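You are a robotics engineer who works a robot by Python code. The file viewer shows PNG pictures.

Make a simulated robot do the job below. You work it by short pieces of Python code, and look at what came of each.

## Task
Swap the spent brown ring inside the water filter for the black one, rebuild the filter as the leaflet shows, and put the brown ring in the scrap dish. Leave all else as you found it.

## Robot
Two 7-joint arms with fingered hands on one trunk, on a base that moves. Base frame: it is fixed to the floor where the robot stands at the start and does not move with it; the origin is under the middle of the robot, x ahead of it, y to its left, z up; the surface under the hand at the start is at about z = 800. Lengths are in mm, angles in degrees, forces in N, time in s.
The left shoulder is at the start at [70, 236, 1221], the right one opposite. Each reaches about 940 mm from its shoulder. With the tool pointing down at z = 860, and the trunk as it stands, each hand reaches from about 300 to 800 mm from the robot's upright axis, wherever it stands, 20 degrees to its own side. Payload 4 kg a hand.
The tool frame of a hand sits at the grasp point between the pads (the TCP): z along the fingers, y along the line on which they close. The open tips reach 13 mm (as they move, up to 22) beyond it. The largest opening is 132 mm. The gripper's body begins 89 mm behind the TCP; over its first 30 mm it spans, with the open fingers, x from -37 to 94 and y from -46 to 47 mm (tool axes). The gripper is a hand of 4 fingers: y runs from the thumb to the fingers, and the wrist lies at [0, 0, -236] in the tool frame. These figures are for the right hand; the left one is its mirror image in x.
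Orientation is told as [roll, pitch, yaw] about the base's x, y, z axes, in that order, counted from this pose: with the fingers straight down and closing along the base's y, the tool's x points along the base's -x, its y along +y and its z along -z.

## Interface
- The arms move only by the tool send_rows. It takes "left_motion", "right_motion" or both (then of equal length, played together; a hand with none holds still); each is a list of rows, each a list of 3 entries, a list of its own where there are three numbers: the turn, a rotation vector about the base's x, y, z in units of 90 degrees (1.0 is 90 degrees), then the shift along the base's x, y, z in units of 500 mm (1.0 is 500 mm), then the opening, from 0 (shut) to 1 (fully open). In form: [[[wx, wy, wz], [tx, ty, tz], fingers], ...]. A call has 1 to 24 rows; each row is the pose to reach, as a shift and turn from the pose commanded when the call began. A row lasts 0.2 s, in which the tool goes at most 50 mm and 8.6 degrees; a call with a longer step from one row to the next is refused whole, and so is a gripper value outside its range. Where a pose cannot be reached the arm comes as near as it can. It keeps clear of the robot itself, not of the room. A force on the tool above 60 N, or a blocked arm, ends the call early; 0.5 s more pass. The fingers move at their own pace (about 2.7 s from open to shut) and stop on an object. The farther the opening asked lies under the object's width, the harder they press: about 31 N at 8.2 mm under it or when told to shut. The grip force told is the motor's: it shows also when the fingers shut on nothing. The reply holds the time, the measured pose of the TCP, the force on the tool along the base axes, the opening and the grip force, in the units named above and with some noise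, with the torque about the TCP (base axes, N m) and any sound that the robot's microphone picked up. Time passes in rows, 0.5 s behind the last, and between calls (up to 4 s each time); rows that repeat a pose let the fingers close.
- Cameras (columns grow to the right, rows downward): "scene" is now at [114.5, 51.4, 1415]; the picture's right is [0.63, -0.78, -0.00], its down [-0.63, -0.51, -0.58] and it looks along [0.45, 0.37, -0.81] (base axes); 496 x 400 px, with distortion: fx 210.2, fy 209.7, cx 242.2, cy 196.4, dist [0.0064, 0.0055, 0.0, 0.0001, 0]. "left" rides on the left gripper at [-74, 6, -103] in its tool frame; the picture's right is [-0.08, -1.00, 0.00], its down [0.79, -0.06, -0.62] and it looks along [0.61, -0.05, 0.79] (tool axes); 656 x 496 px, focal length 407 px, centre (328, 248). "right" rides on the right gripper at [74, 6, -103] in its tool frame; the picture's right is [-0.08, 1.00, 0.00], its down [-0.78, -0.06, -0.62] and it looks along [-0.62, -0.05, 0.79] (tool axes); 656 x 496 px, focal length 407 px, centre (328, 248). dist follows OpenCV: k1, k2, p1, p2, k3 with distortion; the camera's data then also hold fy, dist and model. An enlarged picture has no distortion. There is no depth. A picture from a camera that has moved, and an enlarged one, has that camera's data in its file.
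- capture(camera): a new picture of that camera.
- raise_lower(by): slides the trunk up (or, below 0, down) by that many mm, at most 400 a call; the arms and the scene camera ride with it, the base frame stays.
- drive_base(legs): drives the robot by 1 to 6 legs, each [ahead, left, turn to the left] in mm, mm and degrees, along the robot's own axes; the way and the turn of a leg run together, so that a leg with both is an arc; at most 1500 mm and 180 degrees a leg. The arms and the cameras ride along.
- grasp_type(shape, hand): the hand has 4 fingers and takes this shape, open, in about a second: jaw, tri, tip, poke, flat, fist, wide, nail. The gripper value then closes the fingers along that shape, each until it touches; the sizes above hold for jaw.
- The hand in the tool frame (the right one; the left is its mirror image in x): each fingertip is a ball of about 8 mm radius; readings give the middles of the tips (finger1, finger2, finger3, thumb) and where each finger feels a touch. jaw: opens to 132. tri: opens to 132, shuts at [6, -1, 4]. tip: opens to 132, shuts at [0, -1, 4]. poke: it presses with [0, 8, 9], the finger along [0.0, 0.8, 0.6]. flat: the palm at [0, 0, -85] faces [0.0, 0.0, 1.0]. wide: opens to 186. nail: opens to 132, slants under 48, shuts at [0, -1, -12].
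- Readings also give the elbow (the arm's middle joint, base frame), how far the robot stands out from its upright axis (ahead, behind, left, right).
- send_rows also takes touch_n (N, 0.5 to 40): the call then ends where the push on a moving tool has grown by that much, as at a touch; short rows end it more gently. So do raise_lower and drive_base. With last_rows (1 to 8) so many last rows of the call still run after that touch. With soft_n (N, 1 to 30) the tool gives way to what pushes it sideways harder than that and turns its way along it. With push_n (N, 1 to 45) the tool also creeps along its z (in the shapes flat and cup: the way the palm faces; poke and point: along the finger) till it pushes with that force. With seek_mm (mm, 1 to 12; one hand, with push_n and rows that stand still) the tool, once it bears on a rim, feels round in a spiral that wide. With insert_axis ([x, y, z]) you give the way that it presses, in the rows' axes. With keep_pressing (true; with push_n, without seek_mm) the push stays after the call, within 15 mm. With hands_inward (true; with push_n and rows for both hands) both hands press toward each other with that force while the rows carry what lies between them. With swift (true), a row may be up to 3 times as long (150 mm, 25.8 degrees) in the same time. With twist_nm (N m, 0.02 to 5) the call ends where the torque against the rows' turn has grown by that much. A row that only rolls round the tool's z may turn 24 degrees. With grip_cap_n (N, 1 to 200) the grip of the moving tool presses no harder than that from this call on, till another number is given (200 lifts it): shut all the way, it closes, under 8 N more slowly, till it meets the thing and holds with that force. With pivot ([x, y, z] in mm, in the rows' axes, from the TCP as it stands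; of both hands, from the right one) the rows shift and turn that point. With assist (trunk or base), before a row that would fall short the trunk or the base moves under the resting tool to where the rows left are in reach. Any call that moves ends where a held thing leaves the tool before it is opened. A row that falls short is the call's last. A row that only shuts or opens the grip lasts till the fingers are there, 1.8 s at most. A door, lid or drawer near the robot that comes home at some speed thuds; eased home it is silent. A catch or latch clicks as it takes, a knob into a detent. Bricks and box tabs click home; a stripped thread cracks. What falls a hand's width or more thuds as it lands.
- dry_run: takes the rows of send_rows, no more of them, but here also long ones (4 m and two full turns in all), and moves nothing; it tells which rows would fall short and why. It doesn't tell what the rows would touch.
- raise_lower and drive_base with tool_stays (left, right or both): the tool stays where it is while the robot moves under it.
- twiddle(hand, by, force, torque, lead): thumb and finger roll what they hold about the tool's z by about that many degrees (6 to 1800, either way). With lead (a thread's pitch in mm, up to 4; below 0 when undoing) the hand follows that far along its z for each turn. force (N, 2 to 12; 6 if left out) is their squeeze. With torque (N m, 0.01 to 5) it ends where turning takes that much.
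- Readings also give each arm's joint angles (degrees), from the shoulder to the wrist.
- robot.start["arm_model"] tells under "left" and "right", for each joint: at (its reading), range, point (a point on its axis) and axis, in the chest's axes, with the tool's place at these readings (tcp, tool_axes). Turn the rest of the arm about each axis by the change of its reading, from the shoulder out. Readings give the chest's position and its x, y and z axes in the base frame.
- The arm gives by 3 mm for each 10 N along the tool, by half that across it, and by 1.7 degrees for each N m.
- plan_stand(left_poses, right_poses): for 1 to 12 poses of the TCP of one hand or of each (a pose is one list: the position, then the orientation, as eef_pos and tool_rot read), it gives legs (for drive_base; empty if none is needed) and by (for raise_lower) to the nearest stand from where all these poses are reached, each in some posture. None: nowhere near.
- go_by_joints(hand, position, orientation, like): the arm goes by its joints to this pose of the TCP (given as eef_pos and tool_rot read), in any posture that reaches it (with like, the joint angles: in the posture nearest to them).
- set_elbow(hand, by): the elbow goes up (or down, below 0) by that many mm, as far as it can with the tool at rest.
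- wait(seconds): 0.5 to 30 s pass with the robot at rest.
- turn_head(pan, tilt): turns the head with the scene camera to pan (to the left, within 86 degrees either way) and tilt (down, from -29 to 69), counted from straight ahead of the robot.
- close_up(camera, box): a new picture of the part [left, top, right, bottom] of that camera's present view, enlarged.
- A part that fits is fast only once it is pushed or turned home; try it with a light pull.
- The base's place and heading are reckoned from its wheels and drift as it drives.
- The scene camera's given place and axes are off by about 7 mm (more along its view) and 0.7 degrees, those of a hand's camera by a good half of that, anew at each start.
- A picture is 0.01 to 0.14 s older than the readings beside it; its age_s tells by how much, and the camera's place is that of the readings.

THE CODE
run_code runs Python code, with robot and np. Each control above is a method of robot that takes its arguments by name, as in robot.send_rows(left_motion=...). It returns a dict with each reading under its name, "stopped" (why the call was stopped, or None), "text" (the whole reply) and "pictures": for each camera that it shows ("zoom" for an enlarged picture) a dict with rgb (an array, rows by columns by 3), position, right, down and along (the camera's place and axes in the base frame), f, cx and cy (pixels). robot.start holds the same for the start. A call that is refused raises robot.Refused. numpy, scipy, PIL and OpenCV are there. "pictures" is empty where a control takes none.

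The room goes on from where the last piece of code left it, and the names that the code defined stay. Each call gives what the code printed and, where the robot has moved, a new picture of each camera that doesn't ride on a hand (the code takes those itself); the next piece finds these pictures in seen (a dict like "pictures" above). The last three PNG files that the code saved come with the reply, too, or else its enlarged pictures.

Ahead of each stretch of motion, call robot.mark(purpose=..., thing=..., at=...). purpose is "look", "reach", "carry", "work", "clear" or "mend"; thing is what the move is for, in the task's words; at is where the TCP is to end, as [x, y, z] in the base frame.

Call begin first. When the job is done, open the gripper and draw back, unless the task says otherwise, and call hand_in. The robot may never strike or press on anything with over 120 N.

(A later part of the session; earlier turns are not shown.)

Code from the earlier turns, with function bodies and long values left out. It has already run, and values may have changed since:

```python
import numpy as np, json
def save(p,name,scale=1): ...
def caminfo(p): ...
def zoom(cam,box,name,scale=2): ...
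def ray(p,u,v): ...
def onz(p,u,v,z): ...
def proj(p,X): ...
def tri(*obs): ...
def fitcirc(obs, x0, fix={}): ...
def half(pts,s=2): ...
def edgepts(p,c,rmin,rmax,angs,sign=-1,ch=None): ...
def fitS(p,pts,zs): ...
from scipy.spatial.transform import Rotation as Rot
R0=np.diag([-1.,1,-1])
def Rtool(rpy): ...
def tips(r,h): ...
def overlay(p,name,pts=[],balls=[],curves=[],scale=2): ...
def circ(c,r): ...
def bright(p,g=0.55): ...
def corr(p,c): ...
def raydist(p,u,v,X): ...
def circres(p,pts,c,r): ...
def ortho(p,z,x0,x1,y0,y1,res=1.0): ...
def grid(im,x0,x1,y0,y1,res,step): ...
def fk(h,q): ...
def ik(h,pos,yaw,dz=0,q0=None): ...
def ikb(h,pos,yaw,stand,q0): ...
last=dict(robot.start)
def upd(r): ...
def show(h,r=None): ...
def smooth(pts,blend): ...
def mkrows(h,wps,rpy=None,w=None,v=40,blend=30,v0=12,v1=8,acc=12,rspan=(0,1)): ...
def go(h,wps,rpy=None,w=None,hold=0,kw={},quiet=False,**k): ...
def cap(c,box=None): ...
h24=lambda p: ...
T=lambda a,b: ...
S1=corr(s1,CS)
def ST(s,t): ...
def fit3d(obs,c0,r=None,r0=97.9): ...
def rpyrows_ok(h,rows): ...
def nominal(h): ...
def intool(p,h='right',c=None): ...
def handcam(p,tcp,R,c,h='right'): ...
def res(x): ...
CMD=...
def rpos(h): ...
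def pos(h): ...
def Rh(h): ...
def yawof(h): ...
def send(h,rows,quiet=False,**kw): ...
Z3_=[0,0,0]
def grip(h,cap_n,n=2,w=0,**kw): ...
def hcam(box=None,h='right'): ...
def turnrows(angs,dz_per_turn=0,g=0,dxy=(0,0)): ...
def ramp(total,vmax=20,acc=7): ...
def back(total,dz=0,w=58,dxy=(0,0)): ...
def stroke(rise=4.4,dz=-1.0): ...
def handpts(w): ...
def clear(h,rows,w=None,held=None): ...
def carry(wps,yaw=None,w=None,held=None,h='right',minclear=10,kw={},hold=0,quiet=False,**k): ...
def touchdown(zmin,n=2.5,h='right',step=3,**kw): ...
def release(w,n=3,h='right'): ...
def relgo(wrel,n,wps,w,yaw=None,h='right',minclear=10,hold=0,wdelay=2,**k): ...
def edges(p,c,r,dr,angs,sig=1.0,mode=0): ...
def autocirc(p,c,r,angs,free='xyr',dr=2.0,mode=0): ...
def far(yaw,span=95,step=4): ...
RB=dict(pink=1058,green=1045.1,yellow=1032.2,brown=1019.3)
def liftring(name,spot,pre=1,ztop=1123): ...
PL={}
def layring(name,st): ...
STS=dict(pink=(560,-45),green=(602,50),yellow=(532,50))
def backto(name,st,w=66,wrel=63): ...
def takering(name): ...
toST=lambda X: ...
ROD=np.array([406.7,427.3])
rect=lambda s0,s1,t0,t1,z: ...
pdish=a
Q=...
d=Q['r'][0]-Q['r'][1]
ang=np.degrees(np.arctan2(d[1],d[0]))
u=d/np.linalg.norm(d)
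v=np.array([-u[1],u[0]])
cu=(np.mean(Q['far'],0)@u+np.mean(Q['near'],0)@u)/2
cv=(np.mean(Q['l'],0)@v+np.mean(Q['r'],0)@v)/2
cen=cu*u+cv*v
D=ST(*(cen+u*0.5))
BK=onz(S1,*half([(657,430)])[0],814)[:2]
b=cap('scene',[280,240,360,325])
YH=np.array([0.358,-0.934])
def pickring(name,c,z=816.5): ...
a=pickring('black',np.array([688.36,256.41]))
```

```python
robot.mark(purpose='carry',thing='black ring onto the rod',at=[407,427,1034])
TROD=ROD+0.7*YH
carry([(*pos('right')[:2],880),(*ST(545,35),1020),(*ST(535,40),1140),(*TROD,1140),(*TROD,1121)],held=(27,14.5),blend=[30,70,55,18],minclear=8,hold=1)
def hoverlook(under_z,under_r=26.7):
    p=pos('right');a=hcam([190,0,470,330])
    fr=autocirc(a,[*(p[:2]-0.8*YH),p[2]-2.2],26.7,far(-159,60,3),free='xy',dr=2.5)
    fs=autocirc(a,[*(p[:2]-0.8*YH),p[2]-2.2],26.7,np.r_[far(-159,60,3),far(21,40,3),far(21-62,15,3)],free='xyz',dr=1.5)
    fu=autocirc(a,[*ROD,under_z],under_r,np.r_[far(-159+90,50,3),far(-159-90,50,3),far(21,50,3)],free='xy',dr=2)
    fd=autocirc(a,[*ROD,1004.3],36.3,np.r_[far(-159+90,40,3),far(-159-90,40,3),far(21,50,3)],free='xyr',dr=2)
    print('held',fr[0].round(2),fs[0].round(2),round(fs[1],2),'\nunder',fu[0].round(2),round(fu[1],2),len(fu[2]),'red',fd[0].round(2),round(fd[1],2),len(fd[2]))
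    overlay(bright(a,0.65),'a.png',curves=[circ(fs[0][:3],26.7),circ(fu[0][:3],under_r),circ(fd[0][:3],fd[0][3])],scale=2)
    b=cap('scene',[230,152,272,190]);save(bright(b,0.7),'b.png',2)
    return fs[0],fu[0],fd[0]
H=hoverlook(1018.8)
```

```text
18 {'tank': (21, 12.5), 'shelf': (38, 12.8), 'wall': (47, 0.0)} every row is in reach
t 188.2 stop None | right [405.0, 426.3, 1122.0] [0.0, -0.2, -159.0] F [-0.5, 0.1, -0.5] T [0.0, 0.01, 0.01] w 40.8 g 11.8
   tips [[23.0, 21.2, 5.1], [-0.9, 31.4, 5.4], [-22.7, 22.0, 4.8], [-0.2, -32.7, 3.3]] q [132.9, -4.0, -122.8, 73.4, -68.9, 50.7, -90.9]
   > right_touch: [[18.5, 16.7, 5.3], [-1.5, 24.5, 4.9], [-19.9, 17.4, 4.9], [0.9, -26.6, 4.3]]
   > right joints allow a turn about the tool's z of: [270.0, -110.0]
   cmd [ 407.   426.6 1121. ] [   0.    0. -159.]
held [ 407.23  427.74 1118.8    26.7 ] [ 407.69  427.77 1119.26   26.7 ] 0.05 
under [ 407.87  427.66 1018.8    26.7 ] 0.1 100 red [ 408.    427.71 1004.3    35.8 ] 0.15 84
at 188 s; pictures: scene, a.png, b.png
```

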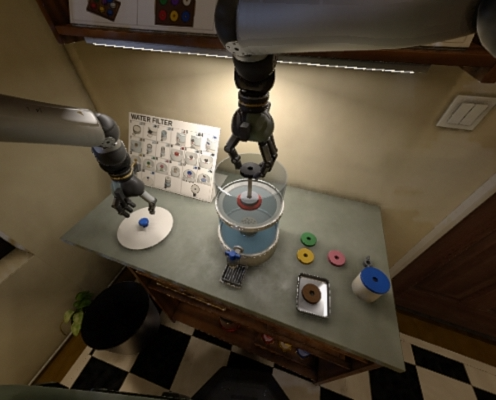

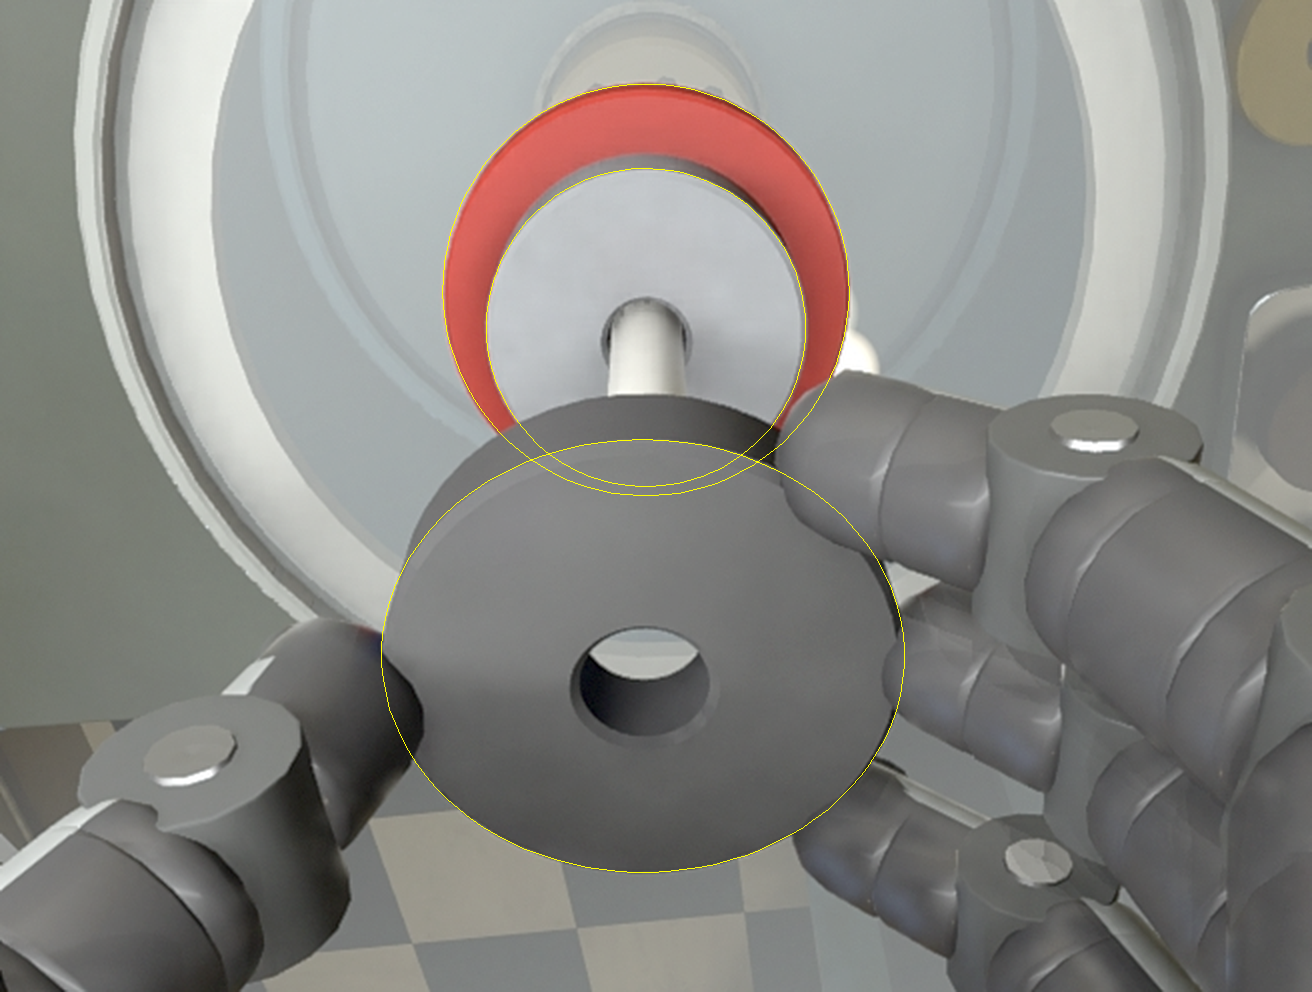

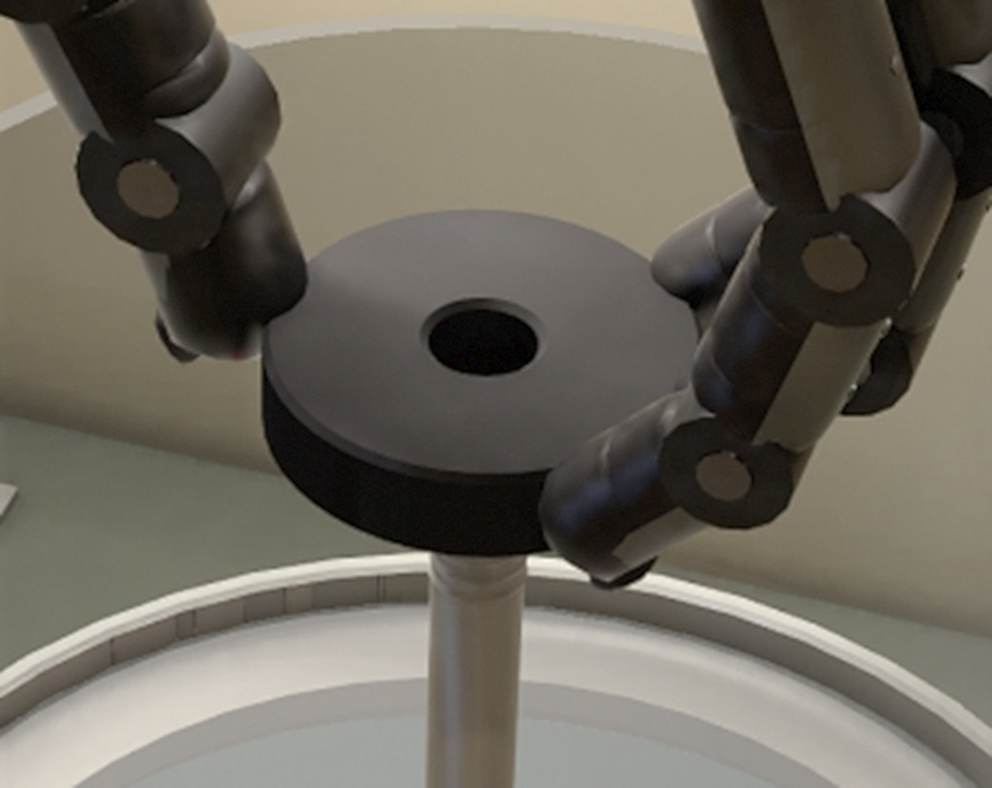

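```python
def slide(dxy,zend,n=3.0):
    p=pos('right');L=p[2]-zend;ds=[2,5,8,11]
    k=int(np.ceil((L-11)/5));ds+=list(11+(L-11)*np.arange(1,k+1)/k)
    rows=[[Z3_,[dxy[0]/500,dxy[1]/500,-d/500],0] for d in ds]
    r=send('right',rows,touch_n=n)
    a=hcam([170,60,490,360]);overlay(bright(a,0.65),'a.png',scale=1.5)
    b=cap('scene',[222,160,282,215]);save(bright(b,0.7),'b.png',2)
slide((0.35,-0.05),1029.5)
```

```text
t 193.1 stop stopped in row 21 (right hand): the force on the tool changed by as much as was asked; the commanded pose now lies on the row's line, as far along as the tool got | right [405.6, 427.0, 1032.2] [0.0, -0.1, -159.0] F [0.8, 0.0, 1.1] T [-0.01, 0.02, 0.01] w 40.5 g 11.9
   tips [[23.0, 21.2, 5.1], [-0.9, 31.4, 5.4], [-22.7, 22.0, 4.8], [-0.2, -32.7, 3.3]] q [124.1, -1.5, -121.8, 79.3, -64.0, 39.2, -84.9]
   > right_touch: [[19.2, 17.1, 4.2], [-1.4, 25.0, 5.2], [-20.2, 16.9, 3.8], [1.2, -26.6, 4.0]]
   > right joints allow a turn about the tool's z of: [260.0, -110.0]
   > stopped in row 21 (right hand): the force on the tool changed by as much as was asked; the commanded pose now lies on the row's line, as far along as the tool got
   cmd [ 407.3  426.6 1032.2] [   0.    0. -159.]
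at 193 s; pictures: scene, a.png, b.png
```

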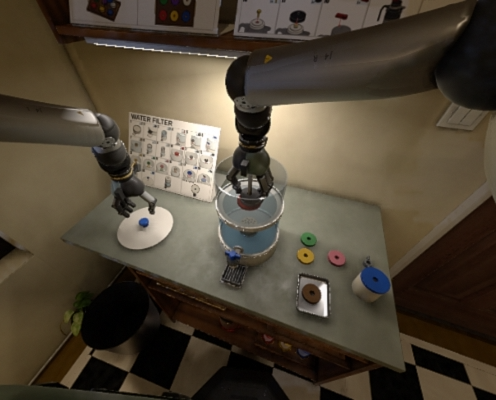

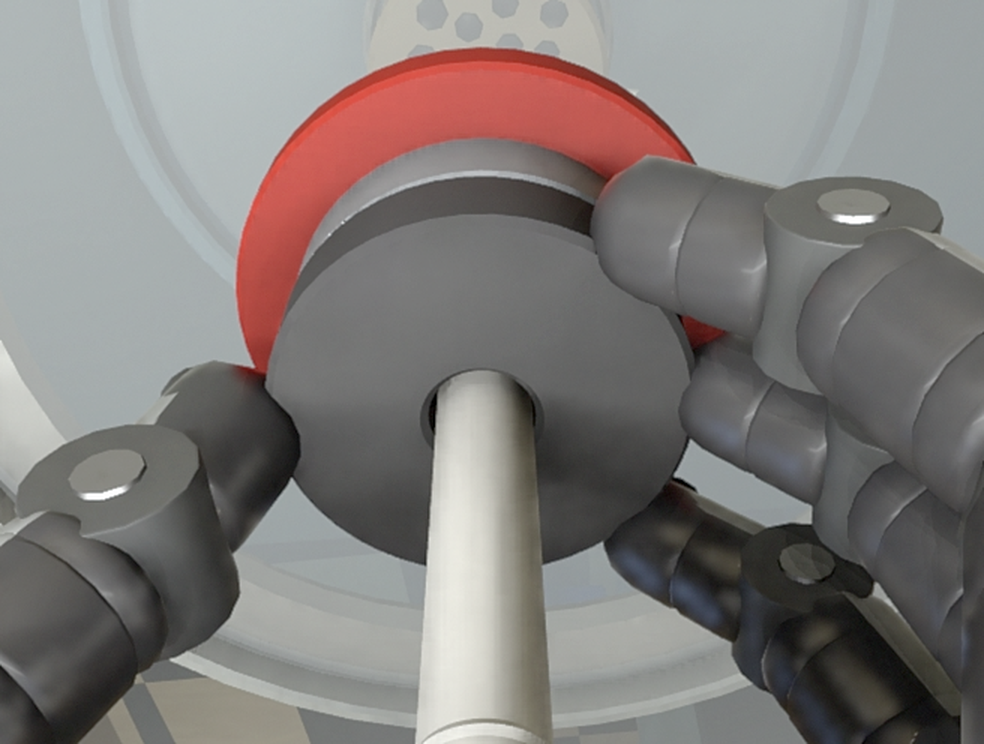

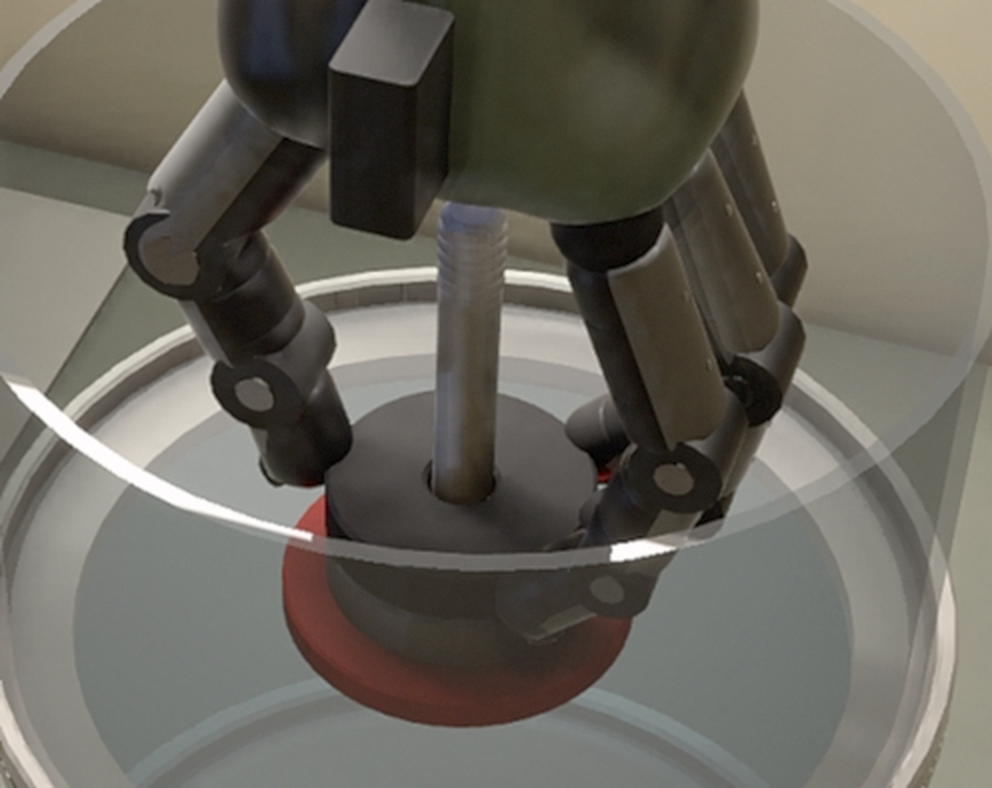

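```python
def fetch(name):
    st=STS[name];c=PL[name][:2]-0.8*YH
    robot.mark(purpose='reach',thing=name+' ring',at=[*c.round(0),816])
    relgo(63,2,[(*pos('right')[:2],1146),(*ST(535,42 if st[1]>0 else 30),1146),(*PL[name][:2],990),(*PL[name][:2],852)],w=63,blend=[24,55,70],minclear=8)
    a=hcam([190,40,470,280]);f=autocirc(a,[*c,814.2],26.7,far(-159,85),dr=3.5);print(f[:2],c)
    overlay(bright(a,0.6),'c.png',curves=[circ(f[0][:3],f[0][3])],scale=1.2)
    b=cap('scene',[228,163,276,213]);save(bright(b,0.7),'b.png',1.6)
    return f[0]
f=fetch('yellow')
```

```text
18 {'tank': (11, 3.5), 'shelf': (35, 9.0), 'wall': (247, 8.8)} every row is in reach
t 199.0 stop None | right [478.2, 237.6, 852.0] [0.0, -0.1, -159.0] F [0.5, -0.3, -0.5] T [-0.01, 0.05, 0.02] w 63.1 g 0.1
   tips [[23.3, 39.1, 6.1], [-0.2, 39.8, 5.1], [-22.8, 40.2, 6.4], [0.7, -41.4, 3.5]] q [109.0, 28.5, -128.5, 104.9, -57.7, 8.8, -91.9]
   > right joints allow a turn about the tool's z of: [270.0, -80.0]
   cmd [479.  237.2 852. ] [   0.    0. -159.]
(array([478.07269292, 237.58620292, 814.2       ,  26.70111224]), 0.05665367572277091) [478.7016 237.9032]
at 199 s; pictures: scene, c.png, b.png
```

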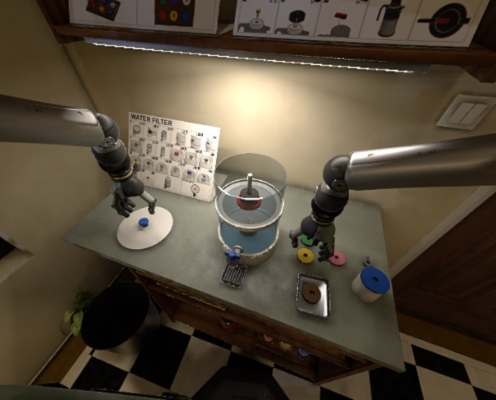

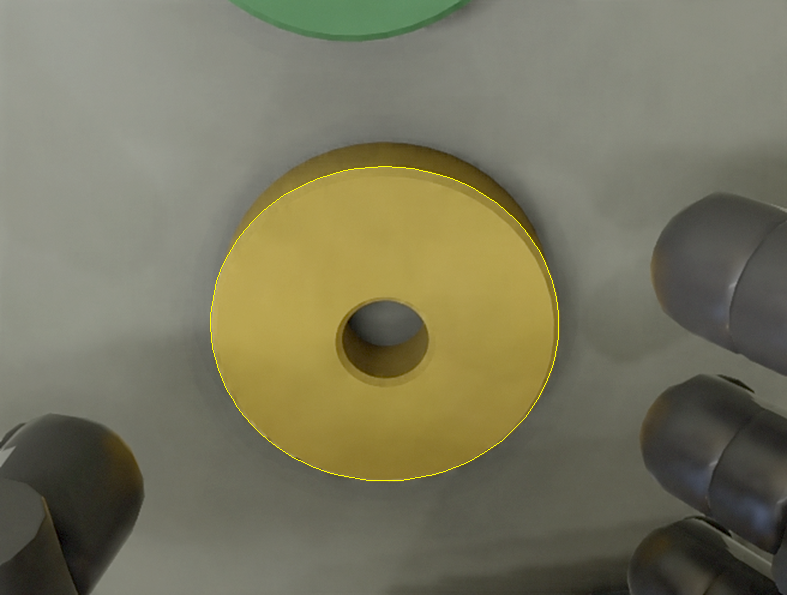

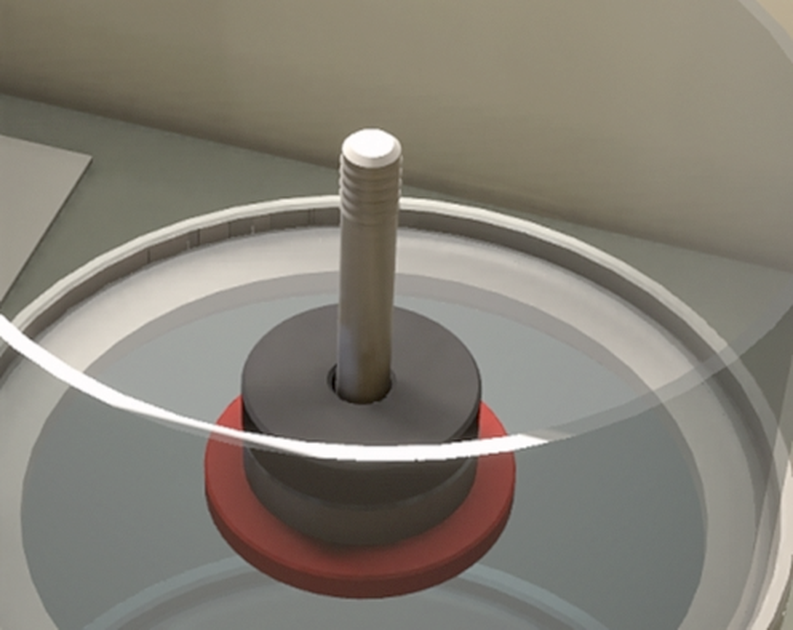

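```python
def torod(name):
    st=STS[name]
    robot.mark(purpose='carry',thing=name+' ring onto the rod',at=[407,427,round(RB[name]+14)])
    carry([(*pos('right')[:2],990),(*ST(535,42 if st[1]>0 else 30),1140),(*TROD,1140),(*TROD,1121)],held=(27,14.5),blend=[70,55,18],minclear=8,hold=1)
TROD=np.array([407.1,426.7])
pickring('yellow',f[:2])
torod('yellow')
H=hoverlook(1031.7)
```

```text
4 {'tank': (30, 4.0), 'shelf': (199, 0.0), 'wall': (250, 1.2)} every row is in reach
down [477.9, 237.5, 816.6] [-0.9, 0.2, -0.1]
t 201.9 stop None | right [477.9, 237.6, 816.6] [-0.1, -0.1, -159.0] F [-0.6, -0.2, -0.6] T [0.0, 0.01, 0.01] w 44.1 g 12.7
   tips [[23.5, 22.5, 4.6], [0.4, 32.6, 5.8], [-23.3, 22.2, 5.7], [0.5, -36.0, 1.7]] q [103.4, 28.8, -126.7, 102.6, -58.1, 5.0, -93.8]
   > left_mean force: [0.16, 0.18, 0.21]
   > right_mean force: [-0.1, -0.02, -0.02]
   > right_touch: [[18.4, 17.8, 5.0], [0.7, 24.6, 4.7], [-17.5, 16.8, 4.5], [-1.5, -28.4, 4.0]]
   > right joints allow a turn about the tool's z of: [270.0, -80.0]
   cmd [478.3 237.  816.5] [   0.    0. -159.]
16 {'tank': (21, 10.5), 'shelf': (38, 11.0), 'wall': (247, 8.2)} every row is in reach
t 203.0 stop stopped in row 4 (right hand): the held thing left the tool; the commanded pose is now the measured one | right [478.9, 239.7, 856.3] [-0.1, -0.2, -159.0] F [-0.2, 0.5, 0.3] T [0.03, 0.01, -0.02] w 20.2 g 0.1
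   tips [[23.1, 12.2, 5.2], [-0.6, 22.1, 5.7], [-22.8, 12.0, 5.1], [-0.2, -21.0, 3.6]] q [107.2, 30.2, -124.1, 104.9, -61.9, 7.9, -92.9]
   > right joints allow a turn about the tool's z of: [270.0, -80.0]
   > stopped in row 4 (right hand): the held thing left the tool; the commanded pose is now the measured one
   cmd [478.3 237.  856.5] [   0.    0. -159.]
numpy/_core/fromnumeric.py:3860: RuntimeWarning: Mean of empty slice.
  return _methods._mean(a, axis=axis, dtype=dtype,
numpy/_core/_methods.py:144: RuntimeWarning: invalid value encountered in scalar divide
  ret = ret.dtype.type(ret / rcount)
held [478.64 238.47 854.29  26.7 ] [476.65 237.6  853.64  26.7 ] 0.24 
under [ 406.7  427.3 1031.7   26.7] nan 0 red [ 406.7  427.3 1004.3   36.3] nan 0
at 204 s; pictures: scene, a.png, b.png
```

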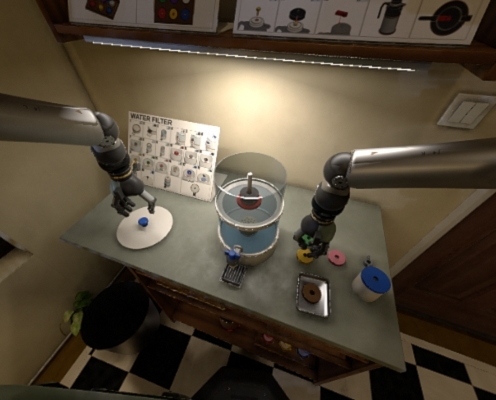

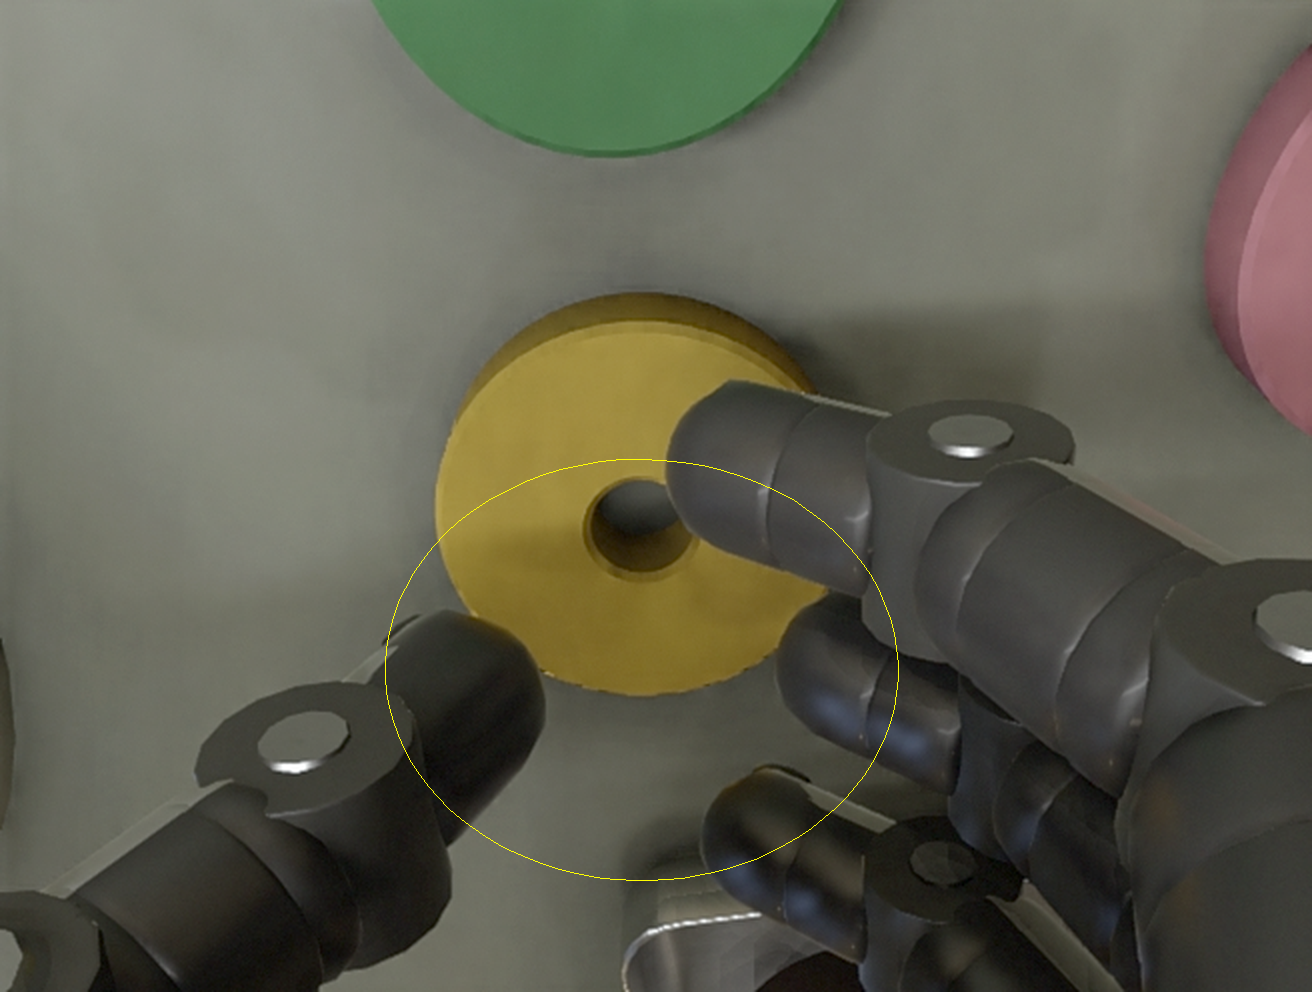

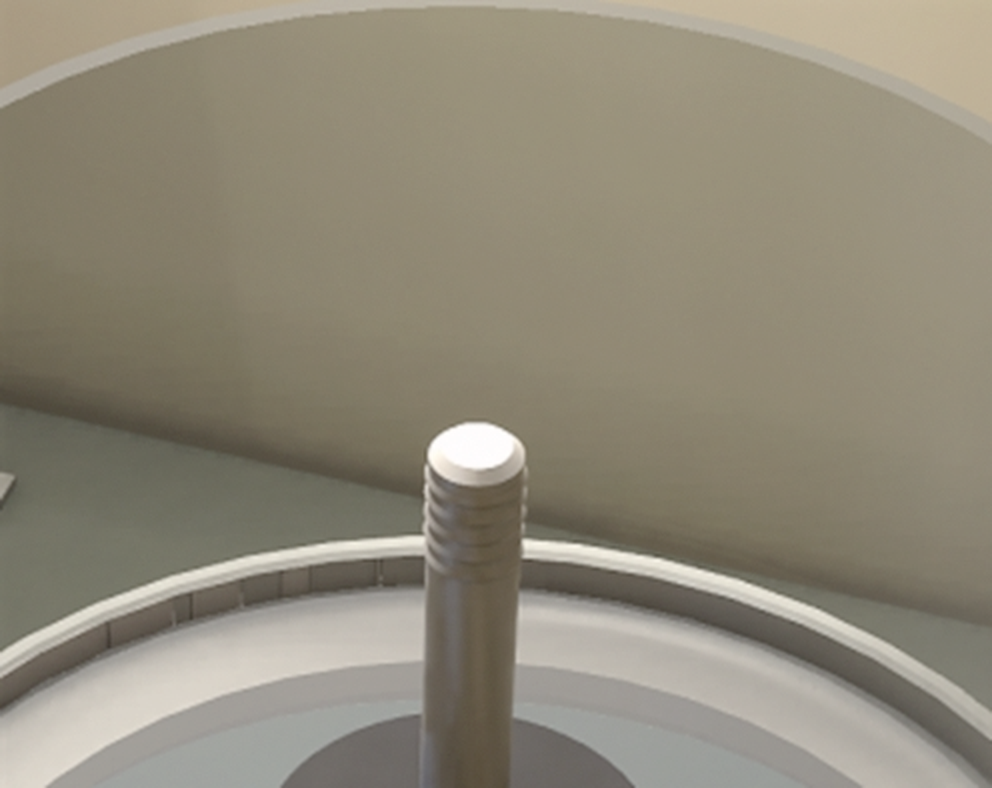

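```python
a=hcam([190,40,470,280]);f=autocirc(a,[478.3,238.3,814.2],26.7,np.r_[far(-159-40,75,3)],free='xy',dr=3);print(f[:2])
f2=autocirc(a,[478.3,238.3,814.2],26.7,np.r_[far(-159+40,75,3)],free='xy',dr=3);print(f2[:2])
overlay(bright(a,0.6),'c.png',curves=[circ(f[0][:3],26.7),circ(f2[0][:3],26.7)],scale=1.2)
RT=Rot.from_rotvec(np.radians(2.0)*np.array([-0.934,-0.358,0])).as_matrix()@Rtool([0,0,-159])
RPYT=Rot.from_matrix(RT@R0.T).as_euler('xyz',degrees=True);print(RPYT, (RT@[0,-35,0]).round(2))
```

```text
(array([475.75147668, 238.40836952, 814.2       ,  26.7       ]), 0.0749924406802247)
(array([476.0777173 , 237.29010022, 814.2       ,  26.7       ]), 0.230746602758515)
[   2.00051969   -0.00098754 -159.00001724] [-12.54  32.66  -1.22]
at 204 s; pictures: c.png
```

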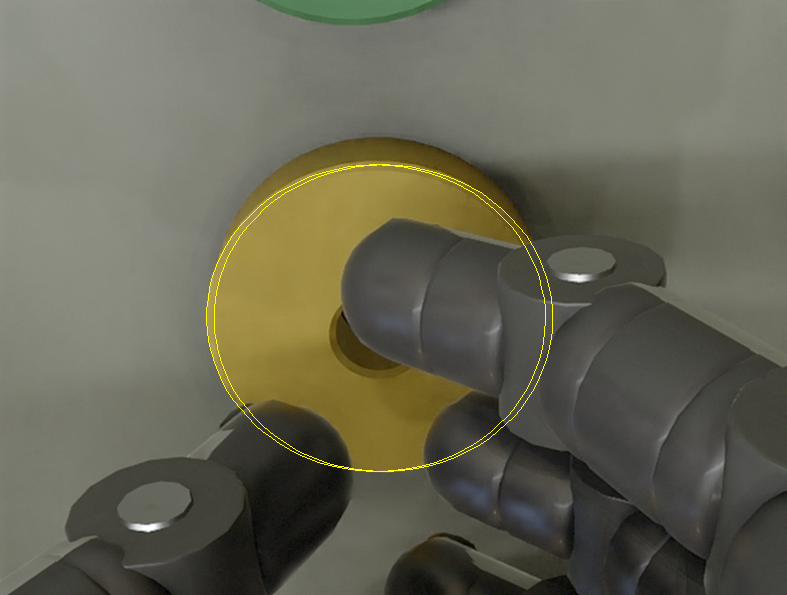

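```python
def pickring2(c,first=None):
    T=c+0.6*YH
    if first: carry([(*T,834)],yaw=RPYT,w=64,v=4,v0=3,v1=3,quiet=True,hold=first-1)
    carry([(*T,min(pos('right')[2]-5,832)),(*T,820)],yaw=RPYT,w=63,v=14,v0=7,v1=4,blend=8,quiet=True) if not first else carry([(*T,820)],w=63,v=8,v0=6,v1=4,quiet=True)
    touchdown(811,n=1.5,step=2.2)
    send('right',[[Z3_,[0,0,0.3/500],0]]*2+[[Z3_,[0,0,0.3/500],0]]*3,grip_cap_n=12)
    a=hcam([170,100,490,360]);overlay(bright(a,0.6),'c.png',curves=[circ([*(pos('right')[:2]-0.6*YH),814.2],26.7)],scale=1.5)
    assert last['right_grip_force']>2 and 38<last['right_gripper_width']<48
robot.mark(purpose='mend',thing='yellow ring',at=[476,238,815])
pickring2(np.array([475.8,238.35]),first=2)
b=cap('scene',[285,228,335,275]);save(bright(b,0.6),'b.png',2)
```

```text
8 {'tank': (26, 6.8), 'shelf': (195, 0.0), 'wall': (250, 0.0)} every row is in reach
3 {'tank': (26, 0.0), 'shelf': (217, 0.0), 'wall': (252, 0.0)} every row is in reach
t 207.7 stop stopped in row 4 (right hand): the force on the tool changed by as much as was asked; the commanded pose now lies on the row's line, as far along as the tool got | right [475.6, 239.6, 815.1] [1.7, 0.3, -159.0] F [0.2, 1.2, 0.5] T [-0.03, -0.02, 0.03] w 63.3 g 0.1
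   tips [[23.0, 38.9, 4.7], [0.0, 39.9, 4.8], [-23.4, 40.1, 5.0], [-0.2, -41.8, 3.2]] q [102.4, 27.4, -125.5, 102.0, -60.2, 4.3, -92.9]
   > right joints allow a turn about the tool's z of: [270.0, -80.0]
   > stopped in row 4 (right hand): the force on the tool changed by as much as was asked; the commanded pose now lies on the row's line, as far along as the tool got
   cmd [476.  237.8 815.1] [   2.   -0. -159.]
t 209.8 stop None | right [475.9, 239.1, 815.4] [1.7, 0.3, -159.0] F [-1.0, 0.6, -0.8] T [0.0, 0.03, -0.01] w 42.1 g 11.7
   tips [[22.2, 23.1, 5.1], [-1.3, 31.9, 4.8], [-23.2, 20.6, 5.8], [-0.4, -33.8, 3.0]] q [102.4, 27.5, -125.6, 102.0, -60.3, 4.3, -92.9]
   > left_mean force: [-0.14, -0.17, -0.09]
   > right_mean force: [-0.04, -0.01, 0.45]
   > right_touch: [[19.8, 19.0, 4.7], [0.8, 25.9, 5.2], [-19.0, 17.1, 5.7], [-0.6, -27.0, 4.3]]
   > right joints allow a turn about the tool's z of: [270.0, -80.0]
   cmd [476.  237.8 815.4] [   2.   -0. -159.]
at 210 s; pictures: scene, c.png, b.png
```

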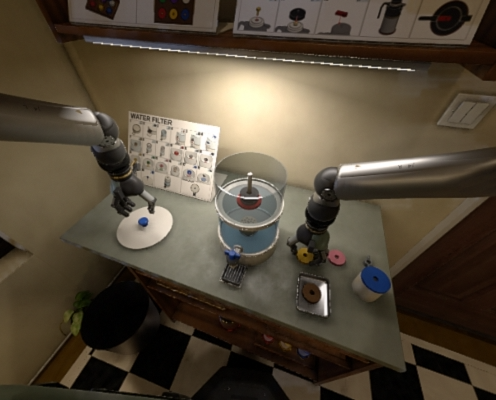

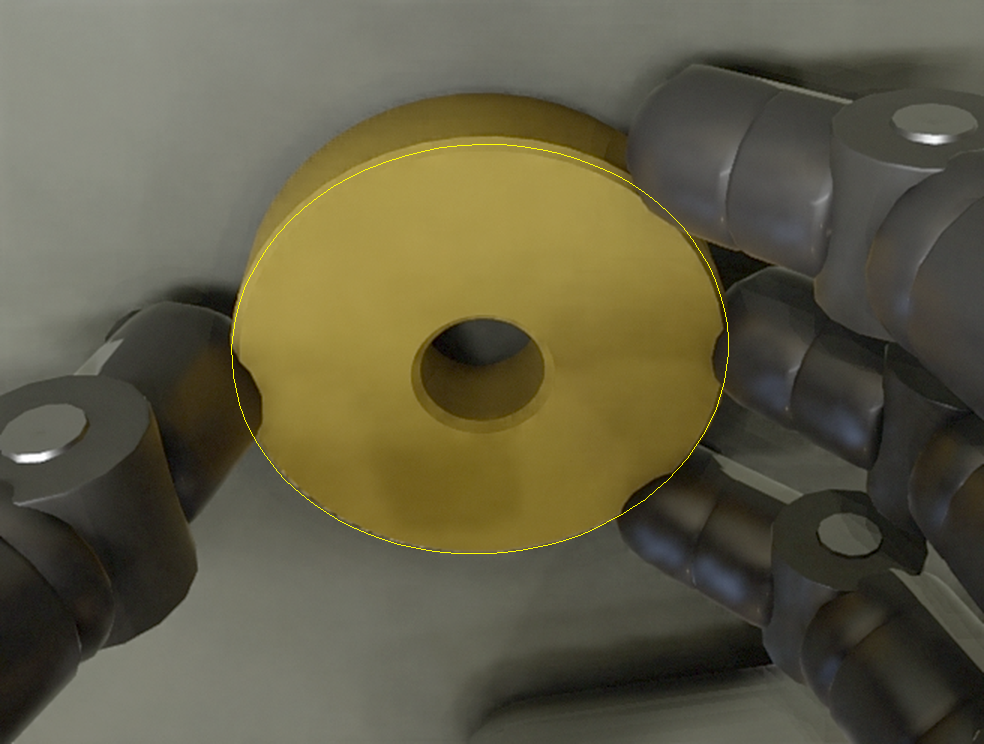

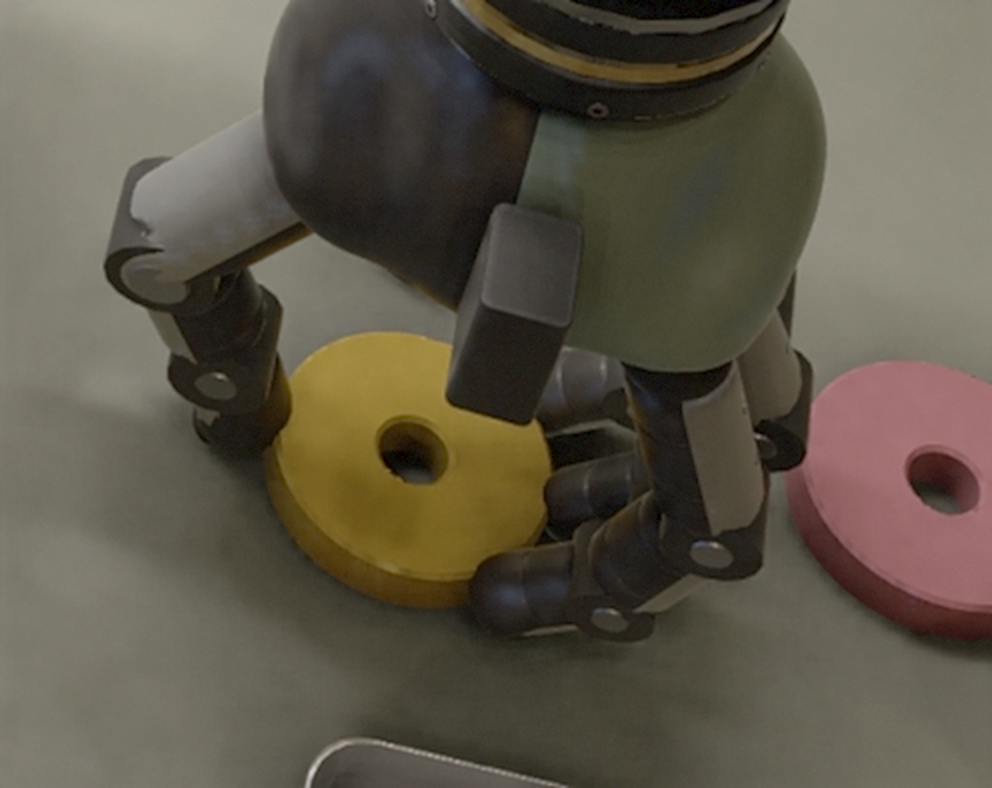

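```python
CMD['right'][0][:2]+=[0.3,0.8]
def torod(name):
    st=STS[name]
    robot.mark(purpose='carry',thing=name+' ring onto the rod',at=[407,427,round(RB[name]+14)])
    r=carry([(*pos('right')[:2],990),(*ST(535,42 if st[1]>0 else 30),1140),(*TROD,1140),(*TROD,1120)],held=(27,14.5),blend=[70,55,18],minclear=8,hold=1,v0=4,acc=10)
    assert not r['stopped']
def hoverlook(under_z,under_r=26.7,dz=1.3):
    p=pos('right');a=hcam([190,0,470,330])
    fr=autocirc(a,[*(p[:2]-0.8*YH),p[2]-dz],26.7,far(-159,60,3),free='xy',dr=2.5)
    fs=autocirc(a,fr[0][:3],26.7,np.r_[far(-159,60,3),far(21,40,3),far(21+70,15,3)],free='xyz',dr=1.2)
    fu=autocirc(a,[*ROD,under_z],under_r,np.r_[far(-159+90,50,3),far(-159-90,50,3),far(21,50,3)],free='xy',dr=2.5)
    fd=autocirc(a,[*ROD,1004.3],35.8,np.r_[far(-159+90,40,3),far(-159-90,40,3),far(21,50,3)],free='xyr',dr=2.5)
    print('held',fr[0].round(2),fs[0].round(2),round(fs[1],2),'\nunder',fu[0].round(2),round(fu[1],2),len(fu[2]),'red',fd[0].round(2),round(fd[1],2),len(fd[2]))
    overlay(bright(a,0.75),'a.png',curves=[circ(fs[0][:3],26.7),circ(fu[0][:3],under_r),circ(fd[0][:3],fd[0][3])],scale=2)
    b=cap('scene',[230,152,272,190]);save(bright(b,0.7),'b.png',2)
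    return fs[0],fu[0],fd[0]
torod('yellow')
H=hoverlook(1031.7)
```

```text
17 {'tank': (20, 11.2), 'shelf': (37, 10.8), 'wall': (247, 9.5)} every row is in reach
t 214.0 stop None | right [405.4, 425.4, 1119.2] [2.0, 0.1, -159.0] F [-0.2, 0.4, 0.2] T [-0.01, 0.01, 0.0] w 41.5 g 11.8
   tips [[22.2, 23.1, 5.1], [-1.3, 31.9, 4.8], [-23.2, 20.6, 5.8], [-0.4, -33.8, 3.0]] q [133.7, -6.5, -125.1, 71.6, -69.5, 53.1, -92.3]
   > right_touch: [[19.3, 18.8, 5.3], [1.2, 25.8, 5.8], [-19.5, 17.1, 4.8], [-1.2, -26.2, 3.8]]
   > right joints allow a turn about the tool's z of: [270.0, -100.0]
   cmd [ 407.1  426.7 1120. ] [   2.   -0. -159.]
held [ 407.39  427.38 1118.7    26.7 ] [ 408.18  427.67 1119.53   26.7 ] 0.05 
under [ 408.88  429.35 1031.7    26.7 ] 0.21 82 red [ 407.    427.95 1004.3    36.12] 0.18 88
at 214 s; pictures: scene, a.png, b.png
```

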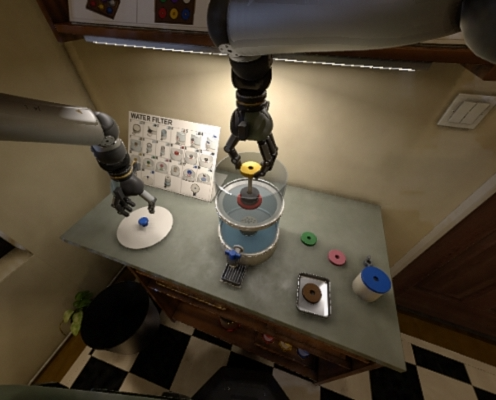

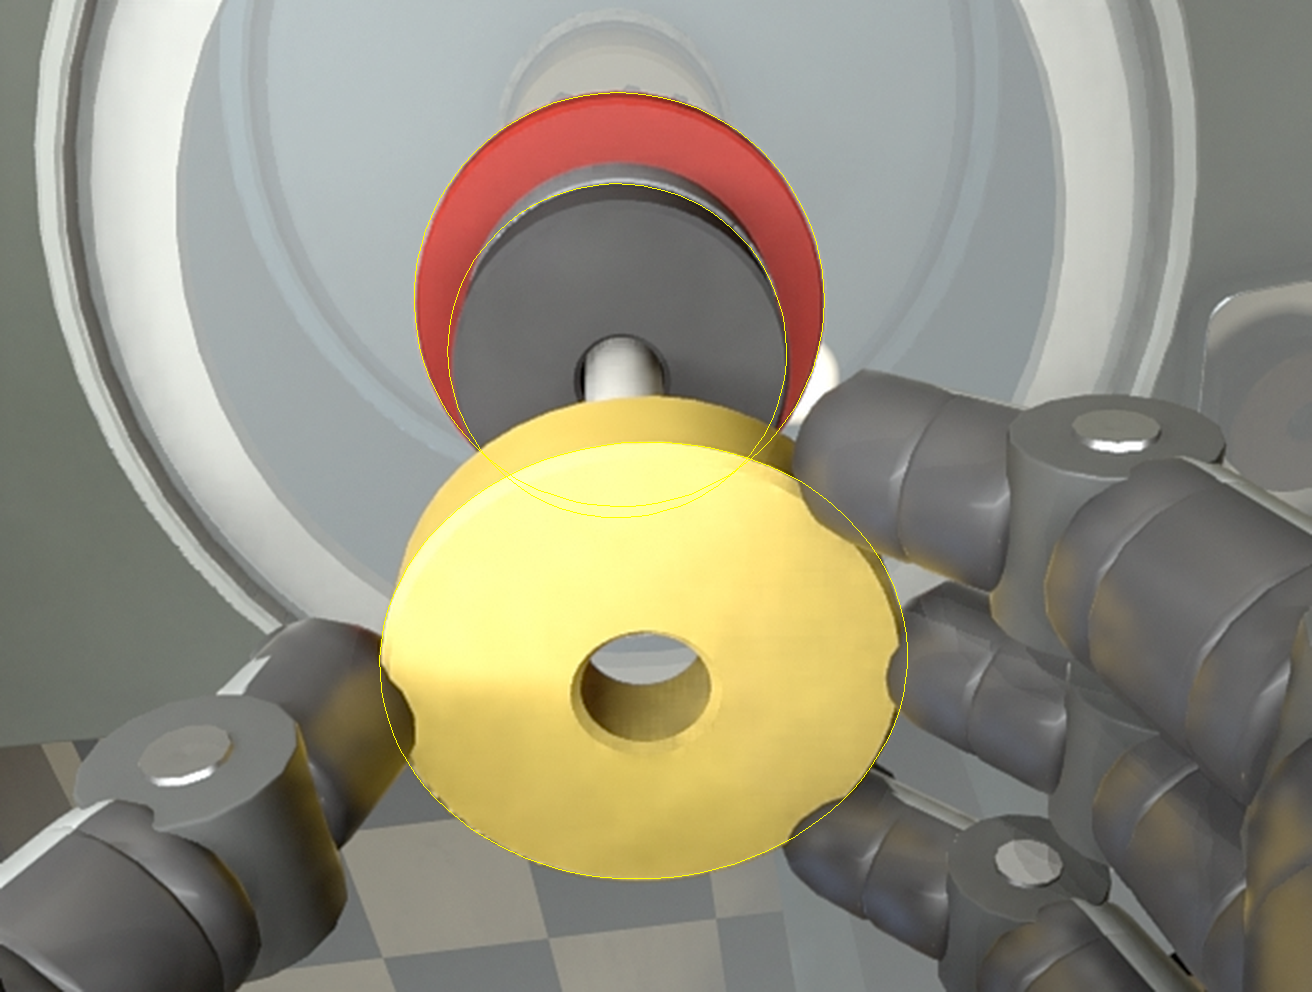

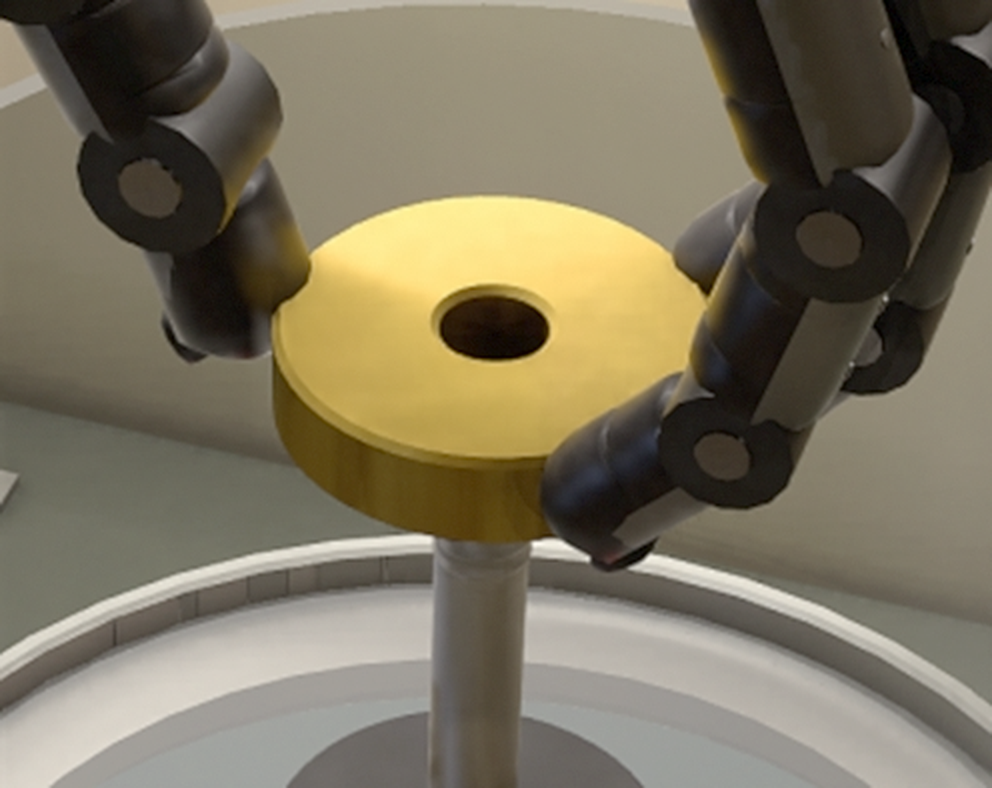

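```python
slide((-0.5,0.45),1041.5)
```

```text
t 218.3 stop stopped in row 18 (right hand): the force on the tool changed by as much as was asked; the commanded pose now lies on the row's line, as far along as the tool got | right [406.0, 427.2, 1045.7] [2.0, 0.1, -159.1] F [0.2, -0.2, 0.9] T [0.03, 0.0, 0.01] w 41.5 g 12.0
   tips [[22.2, 23.1, 5.1], [-1.3, 31.9, 4.8], [-23.2, 20.6, 5.8], [-0.4, -33.8, 3.0]] q [126.3, -4.1, -123.3, 76.9, -65.5, 42.9, -86.4]
   > right_touch: [[18.4, 18.9, 5.0], [1.5, 25.5, 5.2], [-19.3, 16.5, 5.8], [-0.6, -26.3, 5.1]]
   > right joints allow a turn about the tool's z of: [260.0, -110.0]
   > stopped in row 18 (right hand): the force on the tool changed by as much as was asked; the commanded pose now lies on the row's line, as far along as the tool got
   cmd [ 406.6  427.2 1045.7] [   2.   -0. -159.]
at 218 s; pictures: scene, a.png, b.png
```

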